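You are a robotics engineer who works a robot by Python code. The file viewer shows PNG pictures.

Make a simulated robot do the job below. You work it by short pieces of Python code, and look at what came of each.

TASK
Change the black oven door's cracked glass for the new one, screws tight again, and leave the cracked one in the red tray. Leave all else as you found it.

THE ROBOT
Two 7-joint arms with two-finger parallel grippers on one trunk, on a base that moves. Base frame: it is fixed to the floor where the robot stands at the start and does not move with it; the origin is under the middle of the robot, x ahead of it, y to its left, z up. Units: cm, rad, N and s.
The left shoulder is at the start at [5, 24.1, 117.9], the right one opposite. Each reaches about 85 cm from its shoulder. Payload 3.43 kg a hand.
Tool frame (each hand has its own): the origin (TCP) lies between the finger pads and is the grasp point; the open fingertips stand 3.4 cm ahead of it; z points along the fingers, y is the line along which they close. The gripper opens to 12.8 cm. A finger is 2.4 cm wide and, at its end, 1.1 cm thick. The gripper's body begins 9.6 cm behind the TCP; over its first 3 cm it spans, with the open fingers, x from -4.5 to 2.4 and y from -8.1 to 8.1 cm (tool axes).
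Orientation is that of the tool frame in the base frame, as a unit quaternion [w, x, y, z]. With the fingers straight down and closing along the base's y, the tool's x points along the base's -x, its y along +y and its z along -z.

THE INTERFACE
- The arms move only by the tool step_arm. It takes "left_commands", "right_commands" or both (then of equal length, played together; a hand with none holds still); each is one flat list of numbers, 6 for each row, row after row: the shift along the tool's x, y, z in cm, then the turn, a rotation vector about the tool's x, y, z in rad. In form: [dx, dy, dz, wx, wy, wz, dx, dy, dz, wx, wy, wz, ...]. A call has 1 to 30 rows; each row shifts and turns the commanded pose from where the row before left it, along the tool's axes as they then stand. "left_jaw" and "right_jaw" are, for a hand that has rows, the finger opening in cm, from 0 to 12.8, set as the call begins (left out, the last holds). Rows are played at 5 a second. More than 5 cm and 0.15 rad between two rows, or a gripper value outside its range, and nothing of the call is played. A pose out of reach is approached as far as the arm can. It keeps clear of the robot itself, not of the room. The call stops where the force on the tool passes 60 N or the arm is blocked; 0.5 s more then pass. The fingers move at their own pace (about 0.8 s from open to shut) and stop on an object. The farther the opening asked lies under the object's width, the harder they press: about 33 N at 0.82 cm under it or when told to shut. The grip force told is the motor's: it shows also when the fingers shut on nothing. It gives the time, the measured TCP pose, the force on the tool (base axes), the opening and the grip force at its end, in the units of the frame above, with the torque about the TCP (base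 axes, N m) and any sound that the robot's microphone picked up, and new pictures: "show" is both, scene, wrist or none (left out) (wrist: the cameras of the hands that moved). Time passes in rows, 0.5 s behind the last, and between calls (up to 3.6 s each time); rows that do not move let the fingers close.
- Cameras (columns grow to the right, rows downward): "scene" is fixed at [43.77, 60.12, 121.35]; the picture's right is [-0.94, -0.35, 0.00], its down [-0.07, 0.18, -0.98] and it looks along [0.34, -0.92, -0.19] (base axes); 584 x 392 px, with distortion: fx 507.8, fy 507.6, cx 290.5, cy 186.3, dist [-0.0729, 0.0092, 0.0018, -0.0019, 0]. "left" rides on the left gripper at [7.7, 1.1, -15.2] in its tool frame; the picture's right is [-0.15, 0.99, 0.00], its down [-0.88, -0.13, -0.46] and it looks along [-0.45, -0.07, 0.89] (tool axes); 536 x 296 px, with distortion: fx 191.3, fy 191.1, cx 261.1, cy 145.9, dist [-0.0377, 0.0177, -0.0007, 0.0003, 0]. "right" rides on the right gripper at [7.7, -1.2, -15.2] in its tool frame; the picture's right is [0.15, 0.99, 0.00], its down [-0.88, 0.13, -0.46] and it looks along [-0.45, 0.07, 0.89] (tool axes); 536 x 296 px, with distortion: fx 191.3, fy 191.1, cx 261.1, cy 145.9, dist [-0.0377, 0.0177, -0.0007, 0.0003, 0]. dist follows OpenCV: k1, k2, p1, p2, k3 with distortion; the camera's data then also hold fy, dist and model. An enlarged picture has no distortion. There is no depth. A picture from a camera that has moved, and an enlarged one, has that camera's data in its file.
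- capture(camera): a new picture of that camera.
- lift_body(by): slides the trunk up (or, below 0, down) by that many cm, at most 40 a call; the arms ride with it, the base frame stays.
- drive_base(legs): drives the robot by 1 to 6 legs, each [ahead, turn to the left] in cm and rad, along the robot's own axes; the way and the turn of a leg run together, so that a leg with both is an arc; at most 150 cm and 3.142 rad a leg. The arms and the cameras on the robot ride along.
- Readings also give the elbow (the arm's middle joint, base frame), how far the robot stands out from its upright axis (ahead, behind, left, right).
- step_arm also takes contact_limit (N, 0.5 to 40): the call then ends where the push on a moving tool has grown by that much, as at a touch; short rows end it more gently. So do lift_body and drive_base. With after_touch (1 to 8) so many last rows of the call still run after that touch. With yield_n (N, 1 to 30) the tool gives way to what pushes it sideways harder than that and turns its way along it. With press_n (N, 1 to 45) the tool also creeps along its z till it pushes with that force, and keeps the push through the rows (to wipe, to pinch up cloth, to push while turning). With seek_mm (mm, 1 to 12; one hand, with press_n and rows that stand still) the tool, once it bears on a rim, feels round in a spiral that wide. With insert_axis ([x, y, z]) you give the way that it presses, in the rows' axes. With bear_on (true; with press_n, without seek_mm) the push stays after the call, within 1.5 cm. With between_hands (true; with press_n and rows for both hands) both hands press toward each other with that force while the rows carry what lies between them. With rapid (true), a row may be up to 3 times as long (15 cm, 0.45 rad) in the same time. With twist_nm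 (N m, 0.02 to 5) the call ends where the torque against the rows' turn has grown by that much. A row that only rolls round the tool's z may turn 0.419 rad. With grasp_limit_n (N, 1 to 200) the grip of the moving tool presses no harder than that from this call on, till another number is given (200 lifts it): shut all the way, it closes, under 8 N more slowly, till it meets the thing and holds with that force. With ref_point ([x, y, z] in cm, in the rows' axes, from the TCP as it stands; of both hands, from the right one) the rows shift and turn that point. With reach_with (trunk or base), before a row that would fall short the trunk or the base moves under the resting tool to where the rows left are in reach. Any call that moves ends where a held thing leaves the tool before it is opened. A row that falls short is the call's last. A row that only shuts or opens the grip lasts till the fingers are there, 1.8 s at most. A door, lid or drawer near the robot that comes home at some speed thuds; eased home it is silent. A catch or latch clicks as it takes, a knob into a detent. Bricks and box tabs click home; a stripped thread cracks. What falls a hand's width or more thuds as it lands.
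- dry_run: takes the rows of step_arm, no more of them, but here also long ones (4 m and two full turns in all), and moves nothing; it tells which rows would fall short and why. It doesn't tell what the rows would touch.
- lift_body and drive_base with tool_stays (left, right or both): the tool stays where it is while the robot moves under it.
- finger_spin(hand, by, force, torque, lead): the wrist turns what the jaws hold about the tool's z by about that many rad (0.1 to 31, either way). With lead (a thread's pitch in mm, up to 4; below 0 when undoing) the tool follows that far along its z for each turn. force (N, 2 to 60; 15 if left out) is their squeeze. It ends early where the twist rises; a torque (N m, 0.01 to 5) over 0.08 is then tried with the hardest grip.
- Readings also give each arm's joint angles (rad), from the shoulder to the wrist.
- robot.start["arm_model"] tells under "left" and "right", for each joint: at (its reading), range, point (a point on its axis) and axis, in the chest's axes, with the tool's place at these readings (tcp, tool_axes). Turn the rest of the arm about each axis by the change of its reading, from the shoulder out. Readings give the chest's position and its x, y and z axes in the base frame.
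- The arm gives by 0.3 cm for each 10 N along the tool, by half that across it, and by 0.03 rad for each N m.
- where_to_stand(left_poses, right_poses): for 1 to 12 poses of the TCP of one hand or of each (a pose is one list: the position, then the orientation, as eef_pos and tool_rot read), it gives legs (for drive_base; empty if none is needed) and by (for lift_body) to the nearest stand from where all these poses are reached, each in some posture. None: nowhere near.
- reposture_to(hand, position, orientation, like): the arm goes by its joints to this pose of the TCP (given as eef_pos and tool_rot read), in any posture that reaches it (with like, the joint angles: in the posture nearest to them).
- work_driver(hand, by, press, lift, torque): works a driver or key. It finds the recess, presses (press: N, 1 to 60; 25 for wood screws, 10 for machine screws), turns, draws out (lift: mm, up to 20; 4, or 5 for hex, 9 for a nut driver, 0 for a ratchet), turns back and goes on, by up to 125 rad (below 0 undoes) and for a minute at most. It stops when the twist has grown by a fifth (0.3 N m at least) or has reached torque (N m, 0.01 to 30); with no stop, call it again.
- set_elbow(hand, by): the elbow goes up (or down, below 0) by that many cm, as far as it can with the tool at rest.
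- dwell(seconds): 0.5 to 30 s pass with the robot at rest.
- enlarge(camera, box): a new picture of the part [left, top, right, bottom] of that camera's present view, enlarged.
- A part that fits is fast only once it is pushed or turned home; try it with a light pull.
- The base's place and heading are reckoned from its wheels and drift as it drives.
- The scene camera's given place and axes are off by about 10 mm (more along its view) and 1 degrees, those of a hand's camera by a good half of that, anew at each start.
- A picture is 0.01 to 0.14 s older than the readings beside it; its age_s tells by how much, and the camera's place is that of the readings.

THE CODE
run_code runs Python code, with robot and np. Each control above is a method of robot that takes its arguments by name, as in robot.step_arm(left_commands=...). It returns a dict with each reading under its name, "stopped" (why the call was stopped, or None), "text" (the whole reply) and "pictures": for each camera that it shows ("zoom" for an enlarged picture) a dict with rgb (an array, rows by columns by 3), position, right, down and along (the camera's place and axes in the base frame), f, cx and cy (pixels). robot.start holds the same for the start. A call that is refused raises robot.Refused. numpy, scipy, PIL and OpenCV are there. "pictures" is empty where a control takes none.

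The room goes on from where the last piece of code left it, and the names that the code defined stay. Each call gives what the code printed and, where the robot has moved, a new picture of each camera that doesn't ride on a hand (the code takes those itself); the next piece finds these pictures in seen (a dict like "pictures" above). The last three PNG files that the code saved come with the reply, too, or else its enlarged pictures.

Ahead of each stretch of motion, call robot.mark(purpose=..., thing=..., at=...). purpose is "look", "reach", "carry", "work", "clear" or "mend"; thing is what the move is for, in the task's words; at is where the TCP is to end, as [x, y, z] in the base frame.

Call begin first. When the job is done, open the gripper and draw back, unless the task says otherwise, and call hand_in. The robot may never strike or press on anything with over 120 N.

Request:
begin()

```text
The code runs in /workdir/runs/start0.
t: 0.0
left_eef_pos: [43.92, -0.22, 109.08]
left_tool_rot: [-0.001, -0.001, 1.0, -0.001]
left_ft_force: [0.6, -0.3, 0.8]
left_moment: [-0.01, 0.01, -0.02]
left_width: 12.79
left_grip_force: 0.0
left_joint angles: [1.997, 0.178, -1.656, 1.449, 1.988, -1.616, 1.262]
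left_elbow: [33.2, 27.48, 130.76]
right_eef_pos: [33.44, -43.94, 108.67]
right_tool_rot: [0.001, 0.0, 1.0, -0.001]
right_ft_force: [-0.4, 0.1, 0.0]
right_moment: [0.05, 0.03, -0.04]
right_width: 12.8
right_grip_force: 0.0
right_joint angles: [-0.14, 1.686, 0.541, 1.95, -1.304, 1.894, -2.679]
right_elbow: [7.39, -54.83, 122.25]
trunk travel left (down, up): [-35.0, 5.1]
robot x, y, heading: [0.07, -0.13, 0.002]
stands out: [48.5, 28.0, 33.5, 61.0]
chest position: [0.13, -0.08, 117.92]
chest axes: [[1.0, 0.0, 0.0], [0.0, 1.0, 0.0], [0.0, 0.0, 1.0]]
at 0 s; pictures: scene
```

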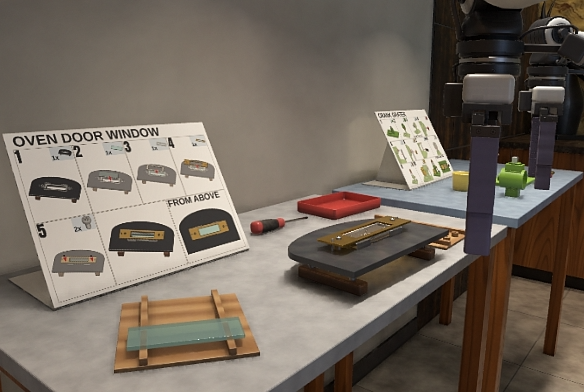

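```python
from PIL import Image
import cv2
print(robot.start.keys())
for k,v in robot.start.items():
    if k not in('pictures','text'): print(k,v)
def save(p,name,scale=1):
    im=Image.fromarray(np.asarray(p['rgb']).astype(np.uint8))
    if scale!=1: im=im.resize((int(im.width*scale),int(im.height*scale)),Image.LANCZOS)
    im.save(name)
r=robot.enlarge(camera='scene',box=[0,110,260,310]); z1=r['pictures']['zoom']; save(z1,'a.png')
print({k:(v if k!='rgb' else v.shape) for k,v in z1.items()})
L=robot.capture(camera='left')['pictures']['left']; save(L,'b.png',2)
R=robot.capture(camera='right')['pictures']['right']; save(R,'c.png',2)
print({k:(v if k!='rgb' else v.shape) for k,v in L.items()})
```

```text
dict_keys(['stopped', 'text', 't', 'left_eef_pos', 'left_tool_rot', 'left_ft_force', 'left_moment', 'left_width', 'left_grip_force', 'left_joint angles', 'left_elbow', 'right_eef_pos', 'right_tool_rot', 'right_ft_force', 'right_moment', 'right_width', 'right_grip_force', 'right_joint angles', 'right_elbow', 'trunk travel left (down, up)', 'robot x, y, heading', 'stands out', 'chest position', 'chest axes', 'pictures', 'arm_model'])
stopped None
t 0.0
left_eef_pos [43.92, -0.22, 109.08]
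left_tool_rot [-0.001, -0.001, 1.0, -0.001]
left_ft_force [0.6, -0.3, 0.8]
left_moment [-0.01, 0.01, -0.02]
left_width 12.79
left_grip_force 0.0
left_joint angles [1.997, 0.178, -1.656, 1.449, 1.988, -1.616, 1.262]
left_elbow [33.2, 27.48, 130.76]
right_eef_pos [33.44, -43.94, 108.67]
right_tool_rot [0.001, 0.0, 1.0, -0.001]
right_ft_force [-0.4, 0.1, 0.0]
right_moment [0.05, 0.03, -0.04]
right_width 12.8
right_grip_force 0.0
right_joint angles [-0.14, 1.686, 0.541, 1.95, -1.304, 1.894, -2.679]
right_elbow [7.39, -54.83, 122.25]
trunk travel left (down, up) [-35.0, 5.1]
robot x, y, heading [0.07, -0.13, 0.002]
stands out [48.5, 28.0, 33.5, 61.0]
chest position [0.13, -0.08, 117.92]
chest axes [[1.0, 0.0, 0.0], [0.0, 1.0, 0.0], [0.0, 0.0, 1.0]]
arm_model {'left': {'at': [1.99683, 0.17785, -1.65667, 1.44775, 1.9881, -1.61583, 1.26257], 'range': [[-1.15192, 2.96706], [-0.40143, 2.56563], [-2.56563, 2.56563], [0.03491, 2.51327], [-2.86234, 2.86234], [-2.00713, 2.00713], [-3.00197, 3.00197]], 'point': [[5.0, 17.68, 0.0], [5.0, 24.12, 0.0], [13.34, 25.76, 3.78], [33.18, 27.64, 12.6], [37.83, 19.09, 13.84], [44.04, -0.32, 14.75], [44.03, -0.32, 9.25]], 'axis': [[0.0, -1.0, 0.0], [-0.4132, 0.0, 0.9106], [-0.8963, -0.1768, -0.4067], [0.3979, 0.0844, -0.9135], [-0.3044, 0.9515, -0.0447], [-0.9525, -0.3047, 0.0007], [0.0008, -0.0002, 1.0]], 'slides': [False, False, False, False, False, False, False], 'tcp': [44.02, -0.31, -8.85], 'tool_axes': [[-1.0, -0.0013, 0.0008], [-0.0013, 1.0, 0.0002], [-0.0008, 0.0002, -1.0]]}, 'right': {'at': [-0.13928, 1.68581, 0.5407, 1.95006, -1.30411, 1.89438, -2.6796], 'range': [[-1.15192, 2.96706], [-0.40143, 2.56563], [-2.56563, 2.56563], [0.03491, 2.51327], [-2.86234, 2.86234], [-2.00713, 2.00713], [-3.00197, 3.00197]], 'point': [[5.0, -17.67, 0.0],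 [5.0, -24.11, 0.0], [5.15, -33.35, 1.06], [7.33, -54.79, 4.3], [16.19, -52.54, 7.85], [33.51, -43.91, 14.33], [33.5, -43.91, 8.83]], 'axis': [[0.0, -1.0, 0.0], [-0.9903, 0.0, 0.1388], [0.0159, -0.9934, 0.1136], [-0.3916, 0.0984, 0.9149], [0.8487, 0.4227, 0.3178], [-0.4461, 0.895, 0.0009], [-0.0005, 0.0007, -1.0]], 'slides': [False, False, False, False, False, False, False], 'tcp': [33.49, -43.9, -9.27], 'tool_axes': [[-1.0, -0.0004, 0.0005], [-0.0004, 1.0, 0.0007], [-0.0005, 0.0007, -1.0]]}}
{'position': array([ 43.77,  60.12, 121.35]), 'right': array([-0.9385, -0.3453,  0.    ]), 'down': array([-0.0654,  0.1777, -0.9819]), 'along': array([ 0.3391, -0.9215, -0.1893]), 'f': 969.3, 'cx': 605.0, 'cy': 149.8, 'age_s': 0.043, 'rgb': (391, 584, 3)}
{'position': array([ 36.3 ,   0.97, 124.23]), 'right': array([ 0.1446,  0.9895, -0.001 ]), 'down': array([ 0.8817, -0.1283,  0.4541]), 'along': array([ 0.4492, -0.0666, -0.8909]), 'f': 191.3, 'cx': 261.1, 'cy': 145.9, 'fy': 191.1, 'dist': array([-0.0377,  0.0177, -0.0007,  0.0003,  0.    ]), 'model': 'radial', 'age_s': 0.044, 'rgb': (296, 536, 3)}
at 0 s; pictures: a.png, b.png, c.png
```

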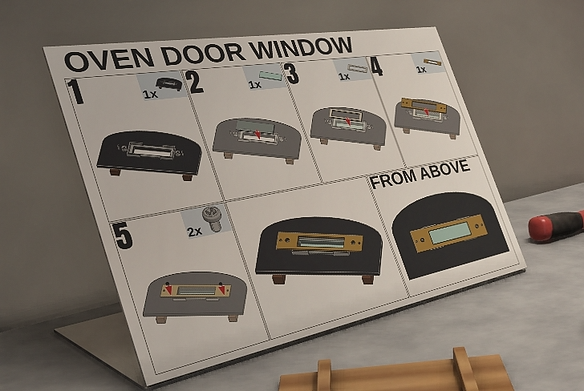

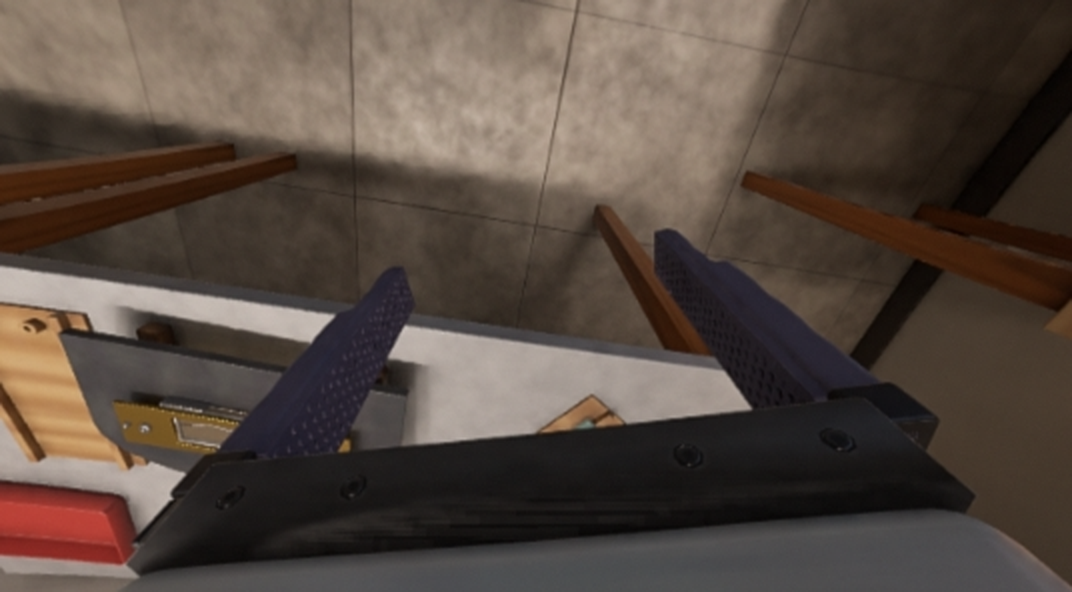

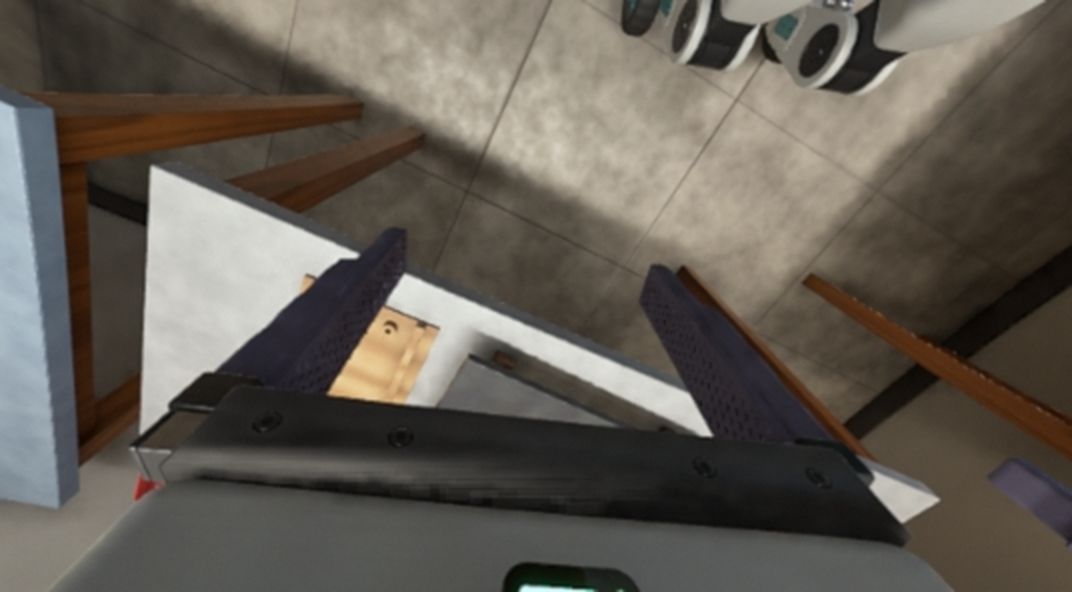

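```python
def zoom(cam,box,name=None,scale=1):
    z=robot.enlarge(camera=cam,box=box)['pictures']['zoom']
    if name: save(z,name,scale)
    return z
zoom('scene',[10,135,120,210],'a.png',2)
zoom('scene',[120,125,230,200],'b.png',2)
zoom('scene',[30,205,140,285],'c.png',2)
```

```text
at 0 s; pictures: a.png, b.png, c.png
```

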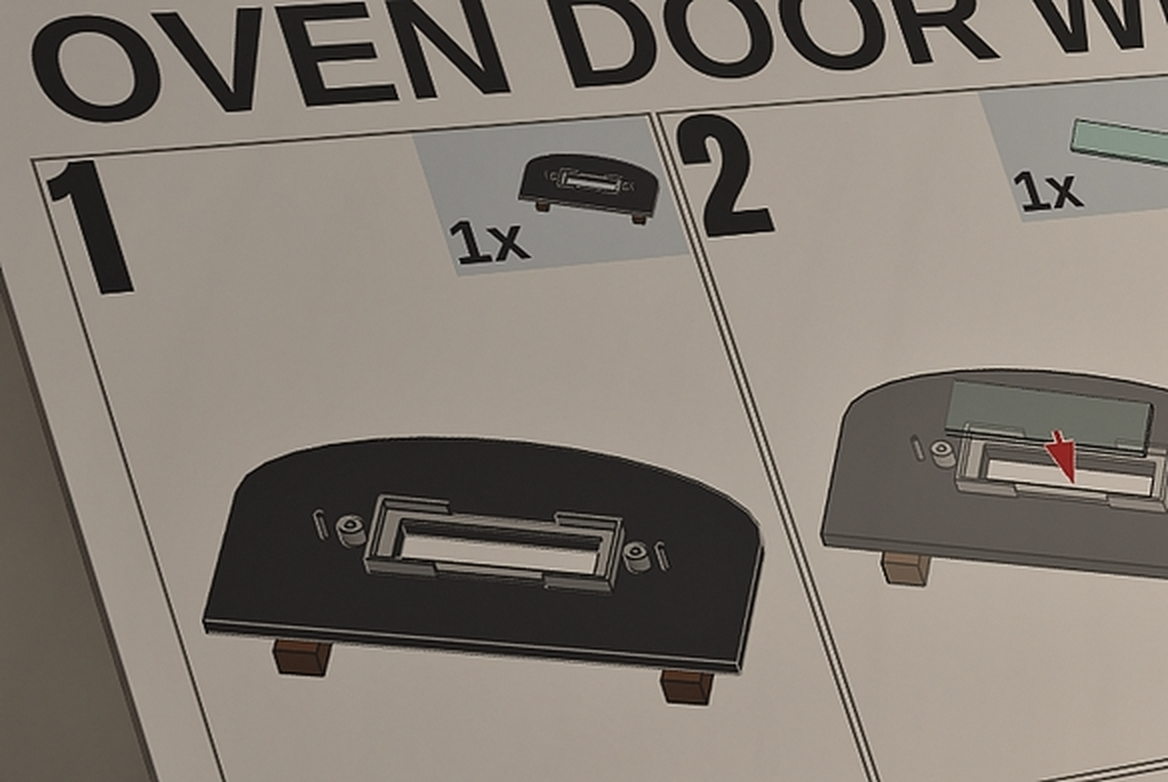

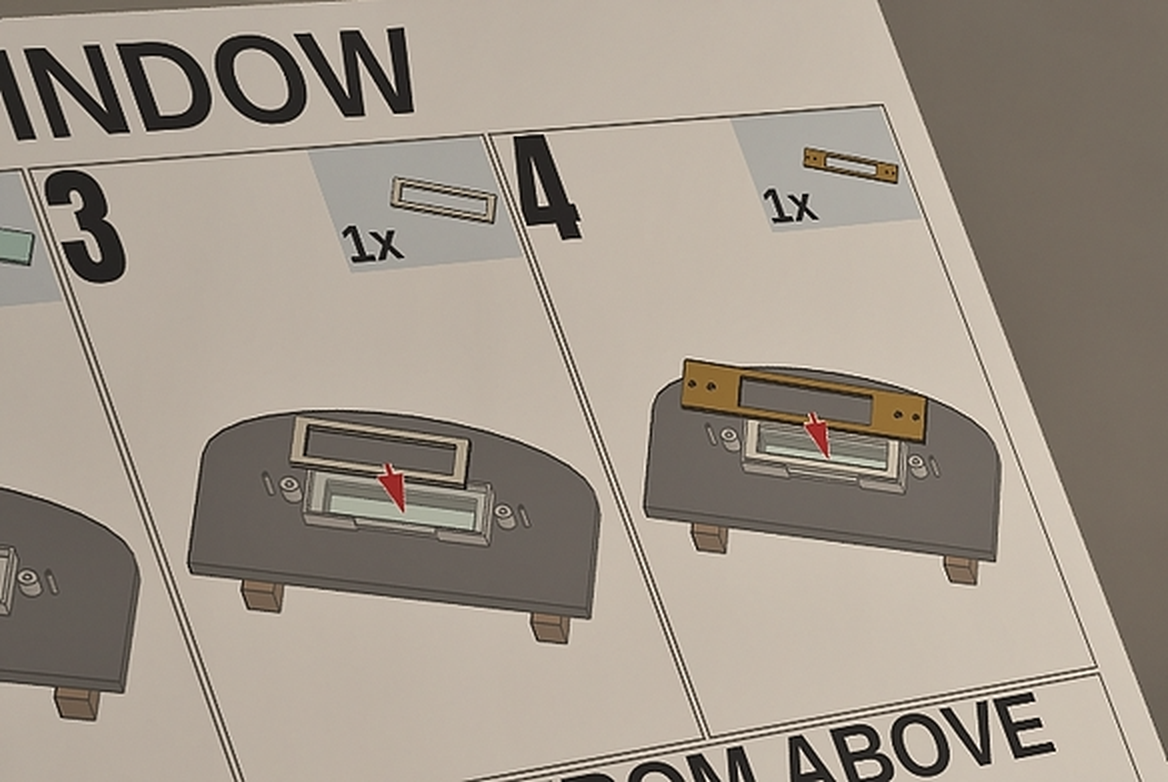

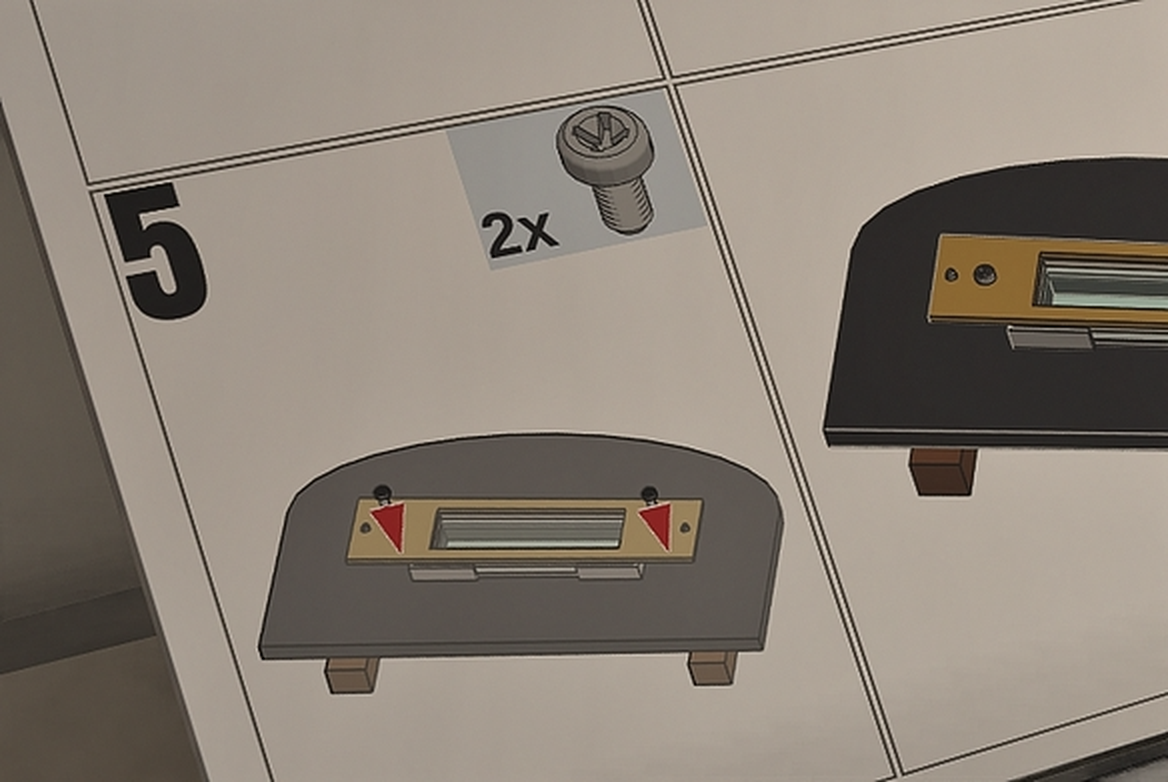

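```python
zoom('scene',[100,185,250,285],'a.png',2)
zoom('scene',[275,185,475,310],'b.png',2)
zoom('scene',[310,205,420,265],'c.png',2)
```

```text
at 0 s; pictures: a.png, b.png, c.png
```

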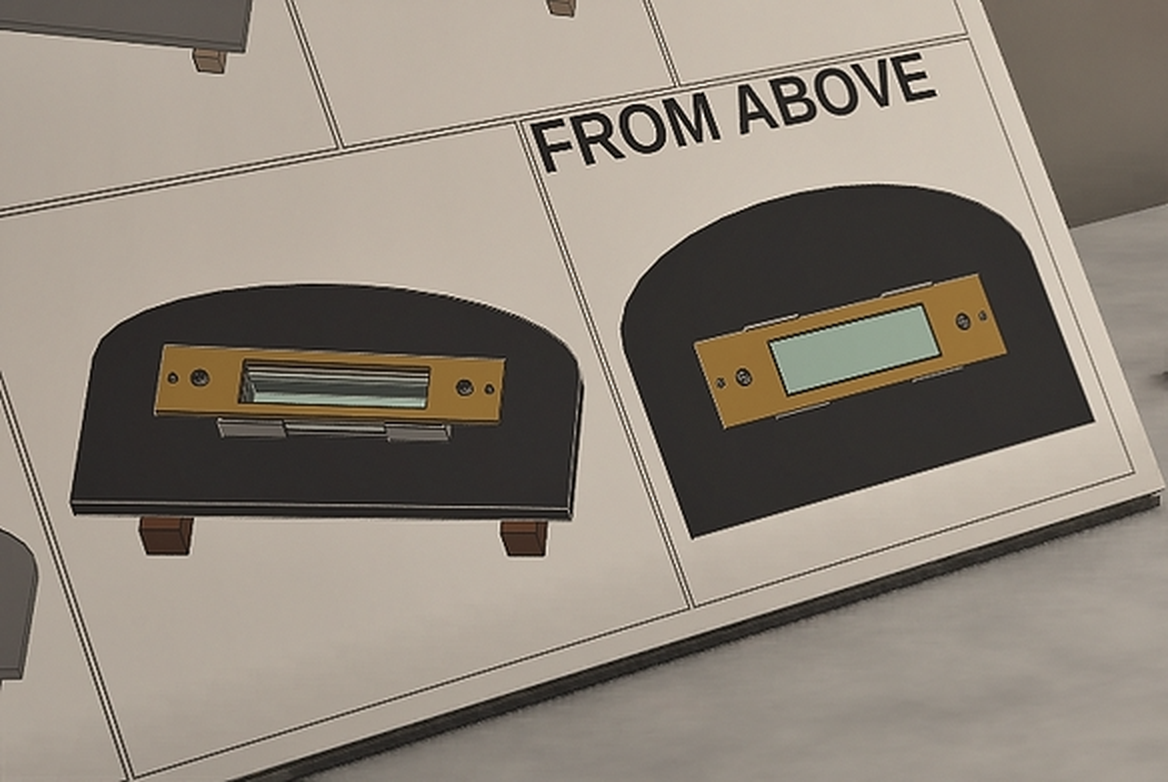

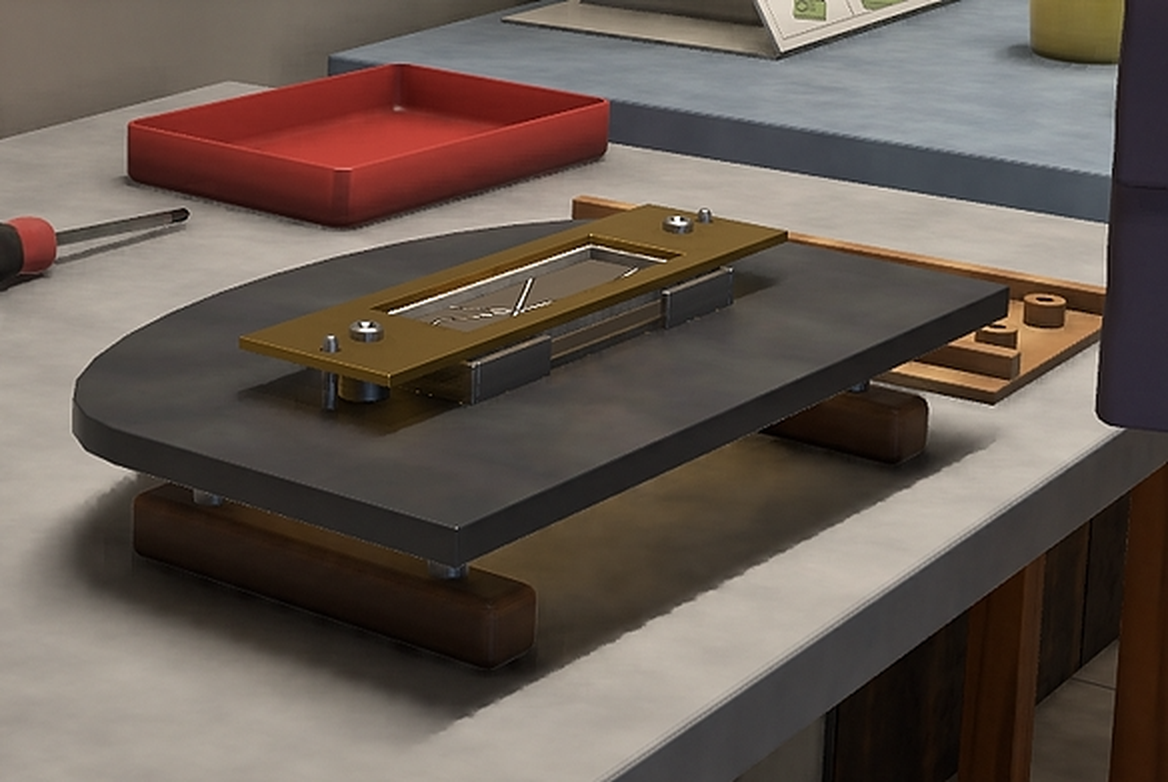

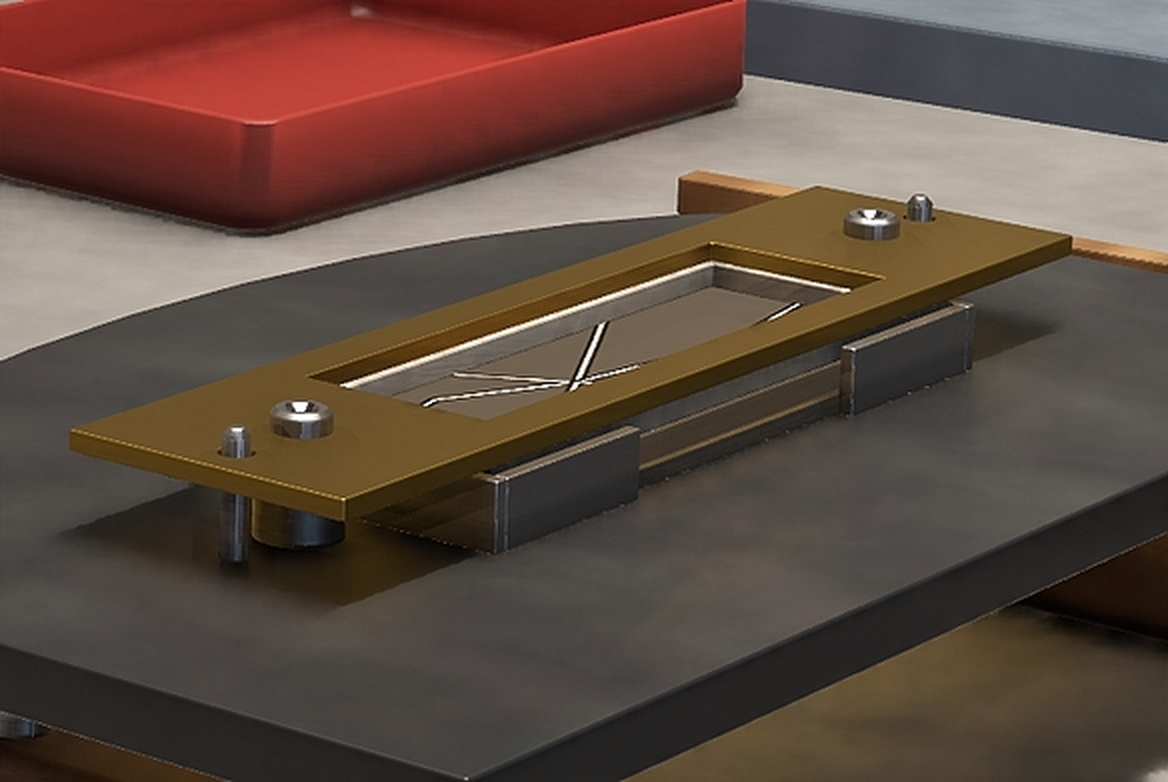

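```python
zoom('scene',[235,195,325,255],'a.png',2)
zoom('scene',[100,275,275,392],'b.png',2)
zoom('scene',[400,205,490,265],'c.png',2)
```

```text
at 0 s; pictures: a.png, b.png, c.png
```

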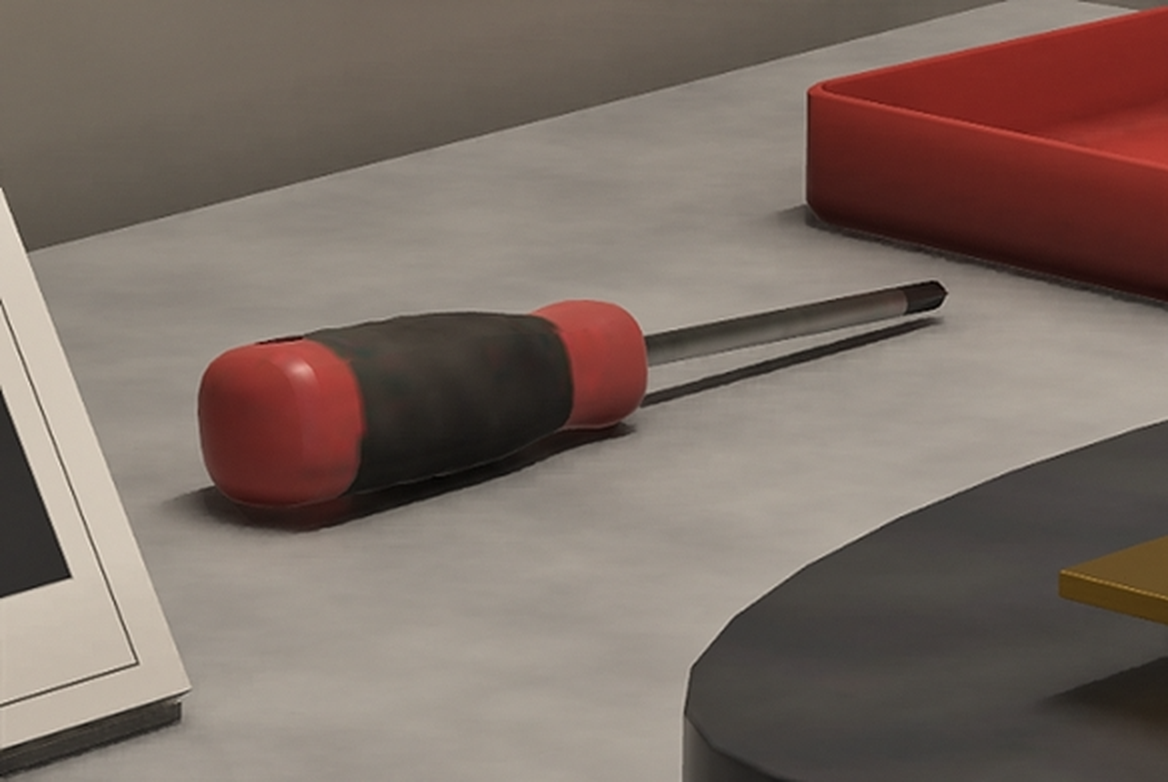

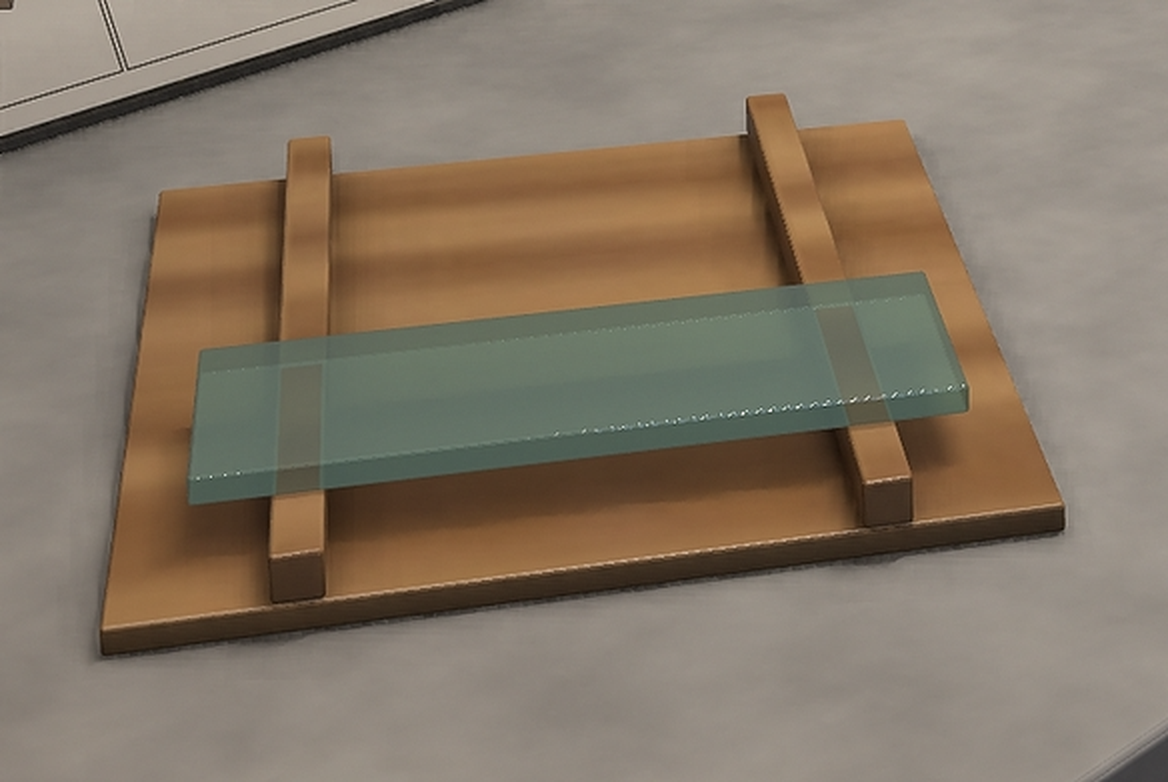

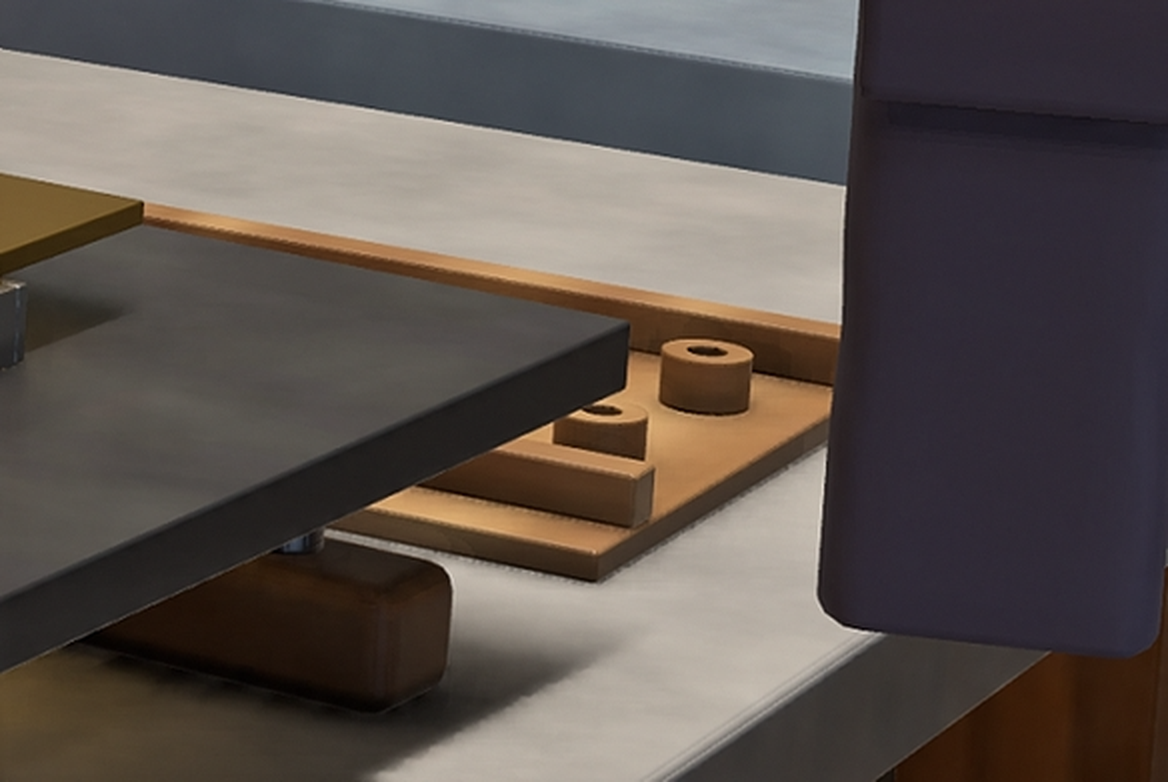

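```python
zl1=zoom('left',[0,140,220,290],'a.png',2)
zr1=zoom('right',[130,110,280,220],'b.png',2)
zl2=zoom('left',[40,180,130,240],'c.png',2)
```

```text
at 0 s; pictures: a.png, b.png, c.png
```

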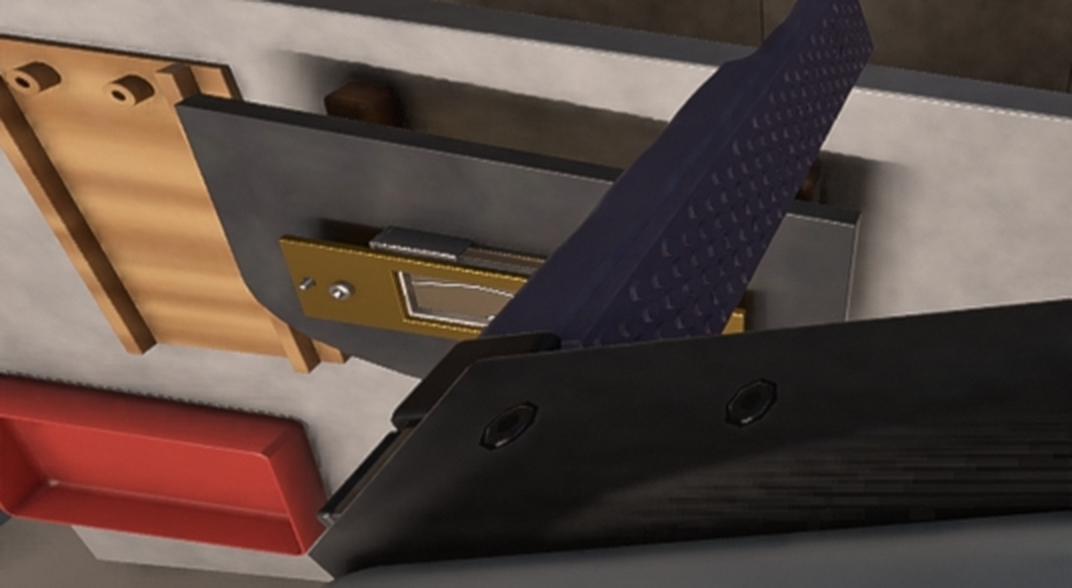

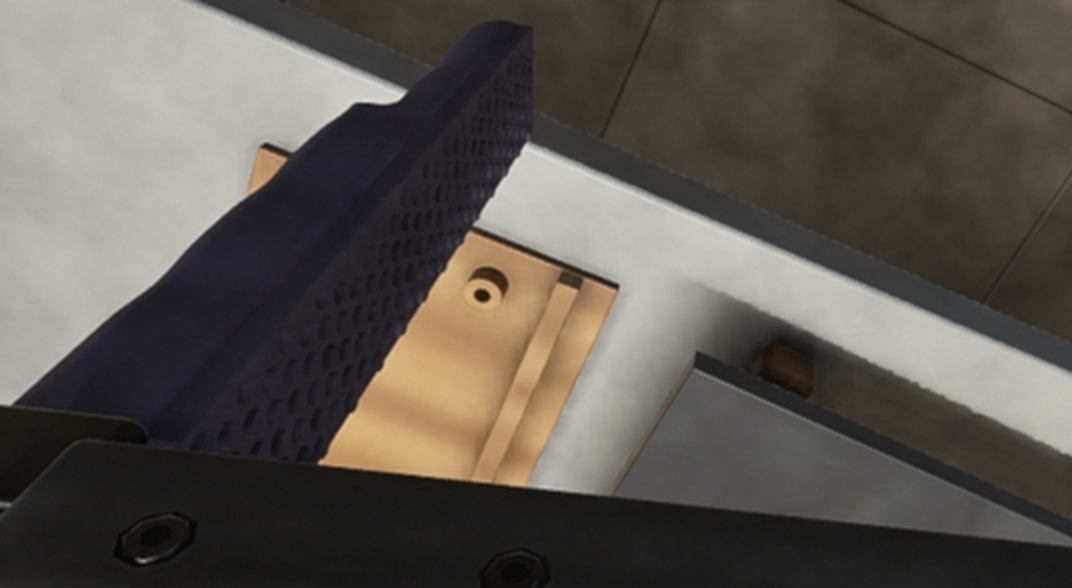

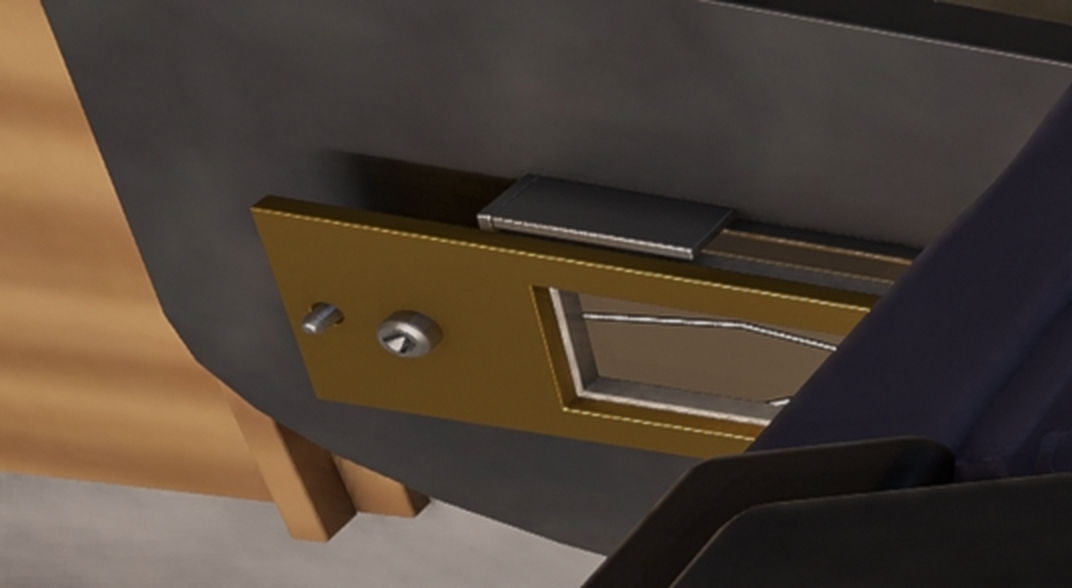

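```python
from scipy.spatial.transform import Rotation as Rot
np.set_printoptions(precision=2,suppress=True,linewidth=150)
def ray(p,u,v):
    x=(u-p['cx'])/p['f']; y=(v-p['cy'])/p.get('fy',p['f'])
    if 'dist' in p and p['dist'] is not None:
        K=np.array([[p['f'],0,p['cx']],[0,p.get('fy',p['f']),p['cy']],[0,0,1.]])
        x,y=cv2.undistortPoints(np.array([[[u,v]]],float),K,np.array(p['dist'],float))[0,0]
    d=np.array(p['along'])+x*np.array(p['right'])+y*np.array(p['down'])
    return np.array(p['position'],float),d/np.linalg.norm(d)
def ray2(p,u,v,s=2):  # coordinates in a picture saved at scale s
    return ray(p,(u+.5)/s-.5,(v+.5)/s-.5)
def tri(*rays):
    A=np.zeros((3,3));b=np.zeros(3)
    for o,d in rays:
        M=np.eye(3)-np.outer(d,d);A+=M;b+=M@o
    X=np.linalg.solve(A,b)
    return X,np.array([np.linalg.norm(np.cross(X-o,d)) for o,d in rays])
def onz(r,z):
    o,d=r; return o+d*(z-o[2])/d[2]
def proj(p,X):
    v=np.array(X,float)-p['position']; x=v@p['right']/(v@p['along']); y=v@p['down']/(v@p['along'])
    if 'dist' in p and p['dist'] is not None:
        k1,k2,p1,p2,k3=p['dist']; r2=x*x+y*y; f=1+k1*r2+k2*r2*r2+k3*r2**3
        x,y=x*f+2*p1*x*y+p2*(r2+2*x*x), y*f+p1*(r2+2*y*y)+2*p2*x*y
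    return np.array([p['cx']+p['f']*x,p['cy']+p.get('fy',p['f'])*y])
sD=zoom('scene',[275,185,475,310]); sP=zoom('scene',[310,205,420,265]); sS=zoom('scene',[235,195,325,255]); sG=zoom('scene',[100,275,275,392]); sR=zoom('scene',[400,205,490,265])
print('screwR',tri(ray2(sP,872,215),ray2(zl2,402,339)))
print('pinR',tri(ray2(sP,920,196),ray2(zl2,309,326)))
print('plate nearR',tri(ray2(sP,1072,237),ray2(zl2,251,208)))
print('plate farR',tri(ray2(sP,815,186),ray2(zl2,318,398)))
print('door nearR',tri(ray2(sR,628,323),ray2(zl1,176,105),ray2(zr1,694,366)))
print('door nearR LR',tri(ray2(zl1,176,105),ray2(zr1,694,366)))
print('door nearL',tri(ray2(sD,458,528),ray2(zl1,857,224)))
print('boss1',tri(ray2(sR,601,409),ray2(zl1,119,95),ray2(zr1,482,295)))
print('boss1 LR',tri(ray2(zl1,119,95),ray2(zr1,482,295)))
print('boss2',tri(ray2(sR,707,351),ray2(zl1,21,81)))
print('rest corner',tri(ray2(sR,598,556),ray2(zl1,222,69),ray2(zr1,618,290)))
print('tray corner',tri(ray2(sD,342,169),ray2(zl1,268,457)))
```

```text
screwR (array([ 59.51, -41.36,  96.02]), array([0.96, 0.96]))
pinR (array([ 58.85, -42.98,  96.07]), array([0.96, 0.96]))
plate nearR (array([ 55.98, -42.89,  95.55]), array([1.03, 1.03]))
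plate farR (array([ 61.15, -44.68,  95.69]), array([0.97, 0.97]))
door nearR (array([ 49.  , -46.72,  93.19]), array([1.38, 0.89, 0.52]))
door nearR LR (array([ 49.76, -46.91,  93.27]), array([0.16, 0.16]))
door nearL (array([ 61.17, -14.8 ,  93.5 ]), array([0.84, 0.84]))
boss1 (array([ 49.75, -55.83,  89.11]), array([1.41, 0.86, 0.58]))
boss1 LR (array([ 50.56, -56.13,  89.13]), array([0.11, 0.11]))
boss2 (array([ 47.83, -59.65,  89.25]), array([1.13, 1.13]))
rest corner (array([ 49.46, -50.53,  87.99]), array([1.42, 0.88, 0.57]))
tray corner (array([ 77.41, -62.53,  91.65]), array([0.91, 0.91]))
at 0 s; pictures: 019_zoom.png, 020_zoom.png, 021_zoom.png
```

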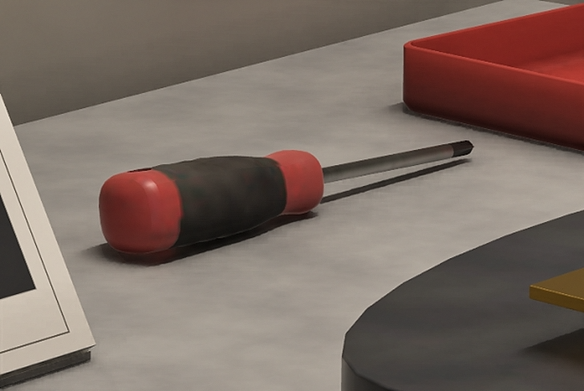

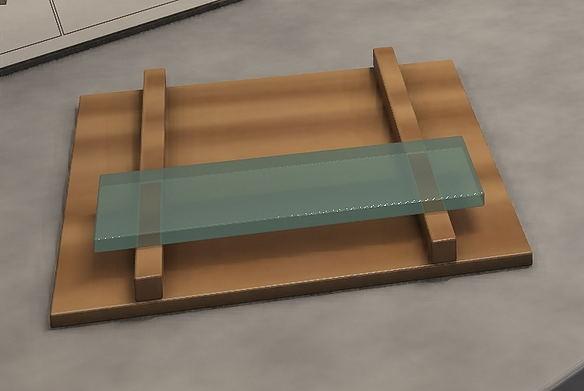

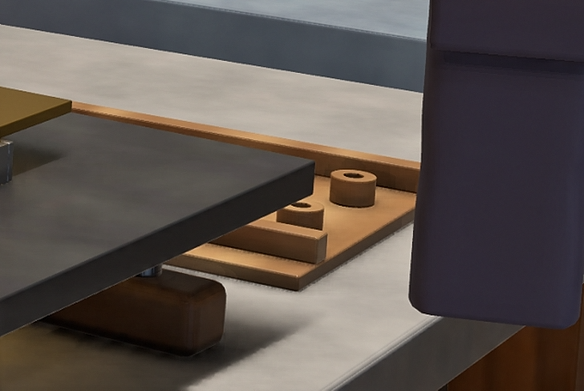

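```python
sF=zoom('scene',[440,110,584,270],'a.png',2)
Z=87.5
for n,p,uv,z in [('glass c1',sG,(200,351),Z+2.2),('glass c2',sG,(924,272),Z+2.2),('glass c3',sG,(968,385),Z+2.2),('glass c4',sG,(189,478),Z+2.2),
   ('drv butt',sS,(270,430),Z+1.5),('drv neck',sS,(645,352),Z+1.5),('drv tip',sS,(946,294),Z+1.5),
   ('tray1',sD,(342,169),Z+3.5),('tray2',sD,(130,122),Z+3.5),('tray3',sD,(398,65),Z+3.5),('tray4',sD,(608,99),Z+3.5),
   ('screwL',sP,(301,407),95.8),('screwR',sP,(872,215),95.8),('pl1',sP,(70,431),95.3),('pl2',sP,(345,500),95.3),('pl3',sP,(1072,237),95.3),('pl4',sP,(815,186),95.3)]:
    print(n,onz(ray2(p,*uv),z))
print(robot.start['pictures']['scene'].keys())
```

```text
glass c1 [86.17  8.44 89.7 ]
glass c2 [73.77 -0.04 89.7 ]
glass c3 [70.67  4.31 89.7 ]
glass c4 [83.02 12.83 89.7 ]
drv butt [ 91.46 -45.74  89.  ]
drv neck [ 87.01 -53.24  89.  ]
drv tip [ 83.03 -59.41  89.  ]
tray1 [ 76.79 -62.04  91.  ]
tray2 [ 88.77 -67.78  91.  ]
tray3 [ 80.19 -85.4   91.  ]
tray4 [ 68.41 -80.79  91.  ]
screwL [ 65.49 -23.34  95.8 ]
screwR [ 58.59 -39.44  95.8 ]
pl1 [ 69.18 -22.27  95.3 ]
pl2 [ 63.91 -20.16  95.3 ]
pl3 [ 55.03 -41.03  95.3 ]
pl4 [ 60.3 -43.3  95.3]
dict_keys(['position', 'right', 'down', 'along', 'f', 'cx', 'cy', 'fy', 'dist', 'model', 'age_s', 'rgb'])
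at 0 s; pictures: a.png
```

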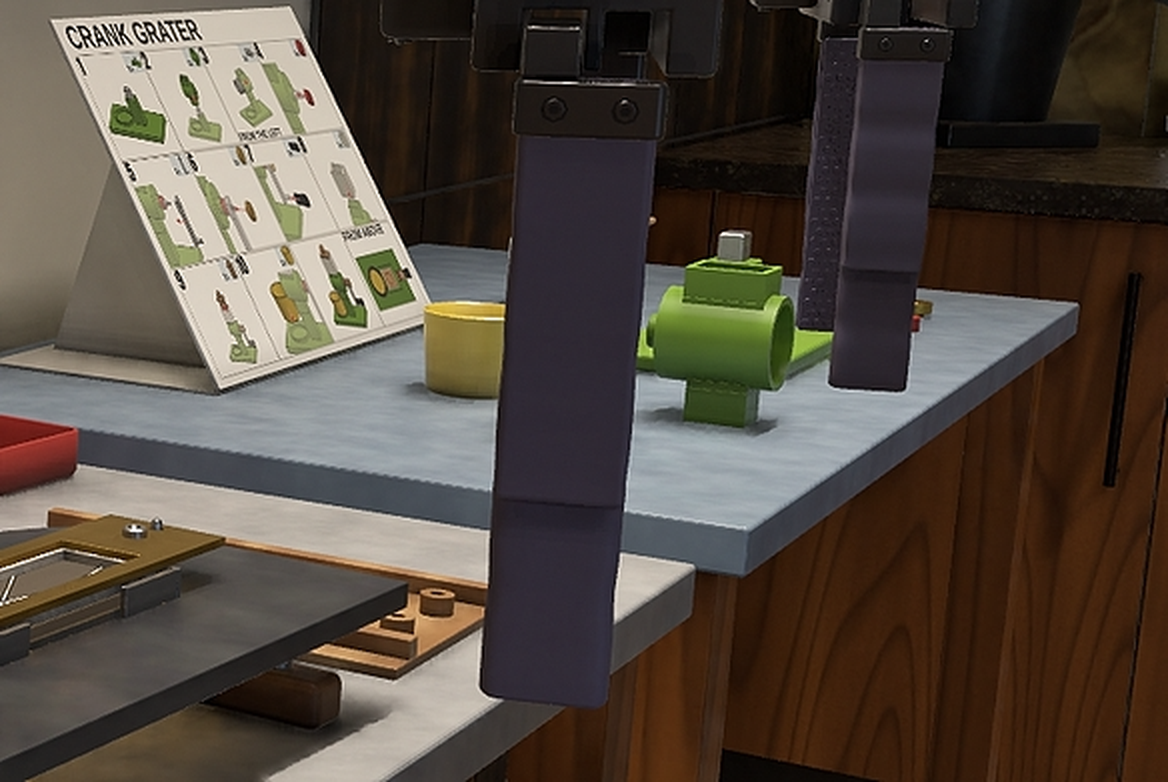

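```python
zb=zoom('right',[280,0,536,140],'a.png',2)
print('wheel', onz(ray(R,350,33),0), onz(ray(R,415,46),0), onz(ray(R,320,17),0))
for n,uv in [('legA',(295/2,162/2)),('legB',(233/2,152/2)),('legC',(604/2,208/2)),('legD',(748/2,178/2))]: print(n,onz(ray(L,*uv),0))
for n,uv in [('legA',(422/2,140/2)),('legB',(361/2,110/2)),('legC',(684/2,270/2)),('legD',(808/2,280/2))]: print(n,onz(ray(R,*uv),0))
print('table corner R',onz(ray(R,153/2,167/2),87.5),'L',onz(ray(R,938/2,499/2),87.5))
print('edge',[onz(ray(L,u/2,v/2),87.5) for u,v in [(0,266),(330,314),(500,337),(720,369)]])
```

```text
wheel [10.25  3.6   0.  ] [10.74 43.57  0.  ] [  5.45 -15.37   0.  ]
legA [ 43.27 -72.45   0.  ]
legB [ 37.46 -90.62   0.  ]
legC [72.2  22.75  0.  ]
legD [68.92 69.03  0.  ]
legA [ 41.67 -73.44  -0.  ]
legB [ 35.8  -91.67   0.  ]
legC [71.56 20.03  0.  ]
legD [68.66 66.56  0.  ]
table corner R [ 36.45 -78.28  87.5 ] L [70.19 25.45 87.5 ]
edge [array([ 43.94, -55.76,  87.5 ]), array([ 54.49, -23.52,  87.5 ]), array([60.22, -5.14, 87.5 ]), array([68.71, 20.46, 87.5 ])]
at 0 s; pictures: a.png
```

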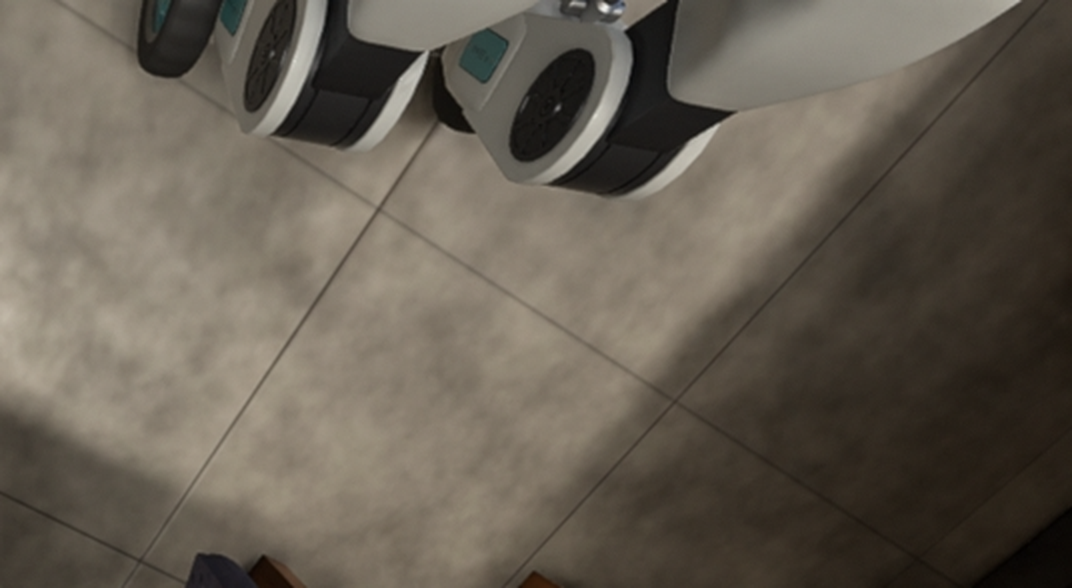

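```python
def q2R(q): return Rot.from_quat([q[1],q[2],q[3],q[0]]).as_matrix()
def R2q(M):
    q=Rot.from_matrix(M).as_quat(); return [float(q[3]),float(q[0]),float(q[1]),float(q[2])]
def Rz(a): return Rot.from_rotvec([0,0,a]).as_matrix()
def RV(v): return Rot.from_rotvec(v).as_matrix()
DOWN=np.diag([-1.,1,-1])
def down(yaw): return Rz(yaw)@DOWN
ST=dict(robot.start)
def pose(h,st=None):
    st=st or ST; return np.array(st[h+'_eef_pos'],float),q2R(st[h+'_tool_rot'])
def rows_between(poses):
    out=[]
    for (p0,R0),(p1,R1) in zip(poses[:-1],poses[1:]):
        out+=list(R0.T@(p1-p0))+list(Rot.from_matrix(R0.T@R1).as_rotvec())
    return [float(x) for x in out]
def interp(a,b,n):
    w=Rot.from_matrix(a[1].T@b[1]).as_rotvec()
    return [(a[0]+(b[0]-a[0])*k/n,a[1]@RV(w*k/n)) for k in range(1,n+1)]
p0=pose('left')
for z in (85,95):
  way=[p0,(np.array([36,0,z]),down(-np.pi/2))]
  way+=interp(way[-1],(np.array([8.,0,z]),down(-np.pi/2)),14)
  r=robot.dry_run(left_commands=rows_between(way)); print(r['text'])
```

```text
left hand would fall short: row 9, 10, 11, 12, 13, 14, 15 (row 9: the arm would meet the robot's body; short by 1.8 cm and 0.0 rad; no clear posture reaches the last pose from here; it does with the base -20.0 cm ahead and 0.0 to the left; with reach_with the robot looks for a place from which the rows are in reach)
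left hand would fall short: row 9, 10, 11, 12, 13, 14, 15 (row 9: the arm would meet the robot's body; short by 1.8 cm and 0.0 rad; no clear posture reaches the last pose from here; it does with the base -20.0 cm ahead and 0.0 to the left; with reach_with the robot looks for a place from which the rows are in reach)
at 0 s; pictures: scene
```

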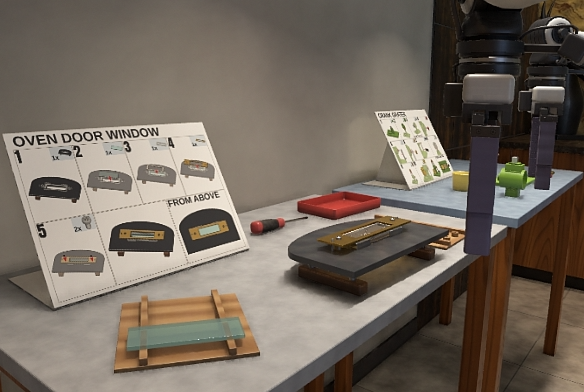

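```python
for y in (0,12):
 for z in (55,65,75):
  way=[p0,(np.array([40,y,z]),down(-np.pi/2))]
  way+=interp(way[-1],(np.array([12.,y,z]),down(-np.pi/2)),14)
  r=robot.dry_run(left_commands=rows_between(way)); print(y,z,r['text'][:170])
AM=robot.start['arm_model']
def fk(h,q,all=False):
    m=AM[h]; Rm=np.eye(3); t=np.zeros(3); pts=[];axs=[]
    for i in range(7):
        a=np.array(m['axis'][i]);a=a/np.linalg.norm(a); c=np.array(m['point'][i])
        pts.append(Rm@c+t); axs.append(Rm@a)
        Ri=RV(a*(q[i]-m['at'][i])); t=t+Rm@(c-Ri@c); Rm=Rm@Ri
    T=Rot.from_matrix(np.array(m['tool_axes']).T).as_matrix()
    p=Rm@np.array(m['tcp'])+t
    return (p,Rm@T,np.array(pts),np.array(axs)) if all else (p,Rm@T)
print(fk('left',ST['left_joint angles']))
qs=np.array(AM['right']['at']); 
for e in (0.035,0.3,0.6,0.9,1.2,2.0,2.5):
    q=qs.copy();q[3]=e; P=fk('right',q,True)[2]; print(e,np.linalg.norm(P[5]-P[1]))
```

```text
0 55 left hand would fall short: row 9, 10, 11, 12, 13, 14, 15 (row 9: the arm would meet the robot's body; short by 2.1 cm and 0.0 rad; no clear posture reaches the last pose
0 65 left hand would fall short: row 11, 12, 13, 14, 15 (row 11: the arm would meet the robot's body; short by 2.1 cm and 0.0 rad; no clear posture reaches the last pose from 
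0 75 left hand would fall short: row 12, 13, 14, 15 (row 12: the arm would meet the robot's body; short by 0.6 cm and 0.0 rad; no clear posture reaches the last pose from here
12 55 left hand would fall short: row 9, 10, 11, 12, 13, 14, 15 (row 9: the arm would meet the robot's body; short by 2.2 cm and 0.0 rad; no clear posture reaches the last pose
12 65 left hand would fall short: row 11, 12, 13, 14, 15 (row 11: the arm would meet the robot's body; short by 2.1 cm and 0.0 rad; no clear posture reaches the last pose from 
12 75 left hand would fall short: row 12, 13, 14, 15 (row 12: the arm would meet the robot's body; short by 0.5 cm and 0.0 rad; no clear posture reaches the last pose from here
(array([43.99, -0.32, -8.84]), array([[-1.,  0., -0.],
       [ 0.,  1.,  0.],
       [ 0.,  0., -1.]]))
0.035 61.06983026411914
0.3 60.9217054443984
0.6 59.466392678536074
0.9 56.67599065932865
1.2 52.613228607964295
2.0 36.336853068874866
2.5 23.050520459712388
at 0 s; pictures: scene
```

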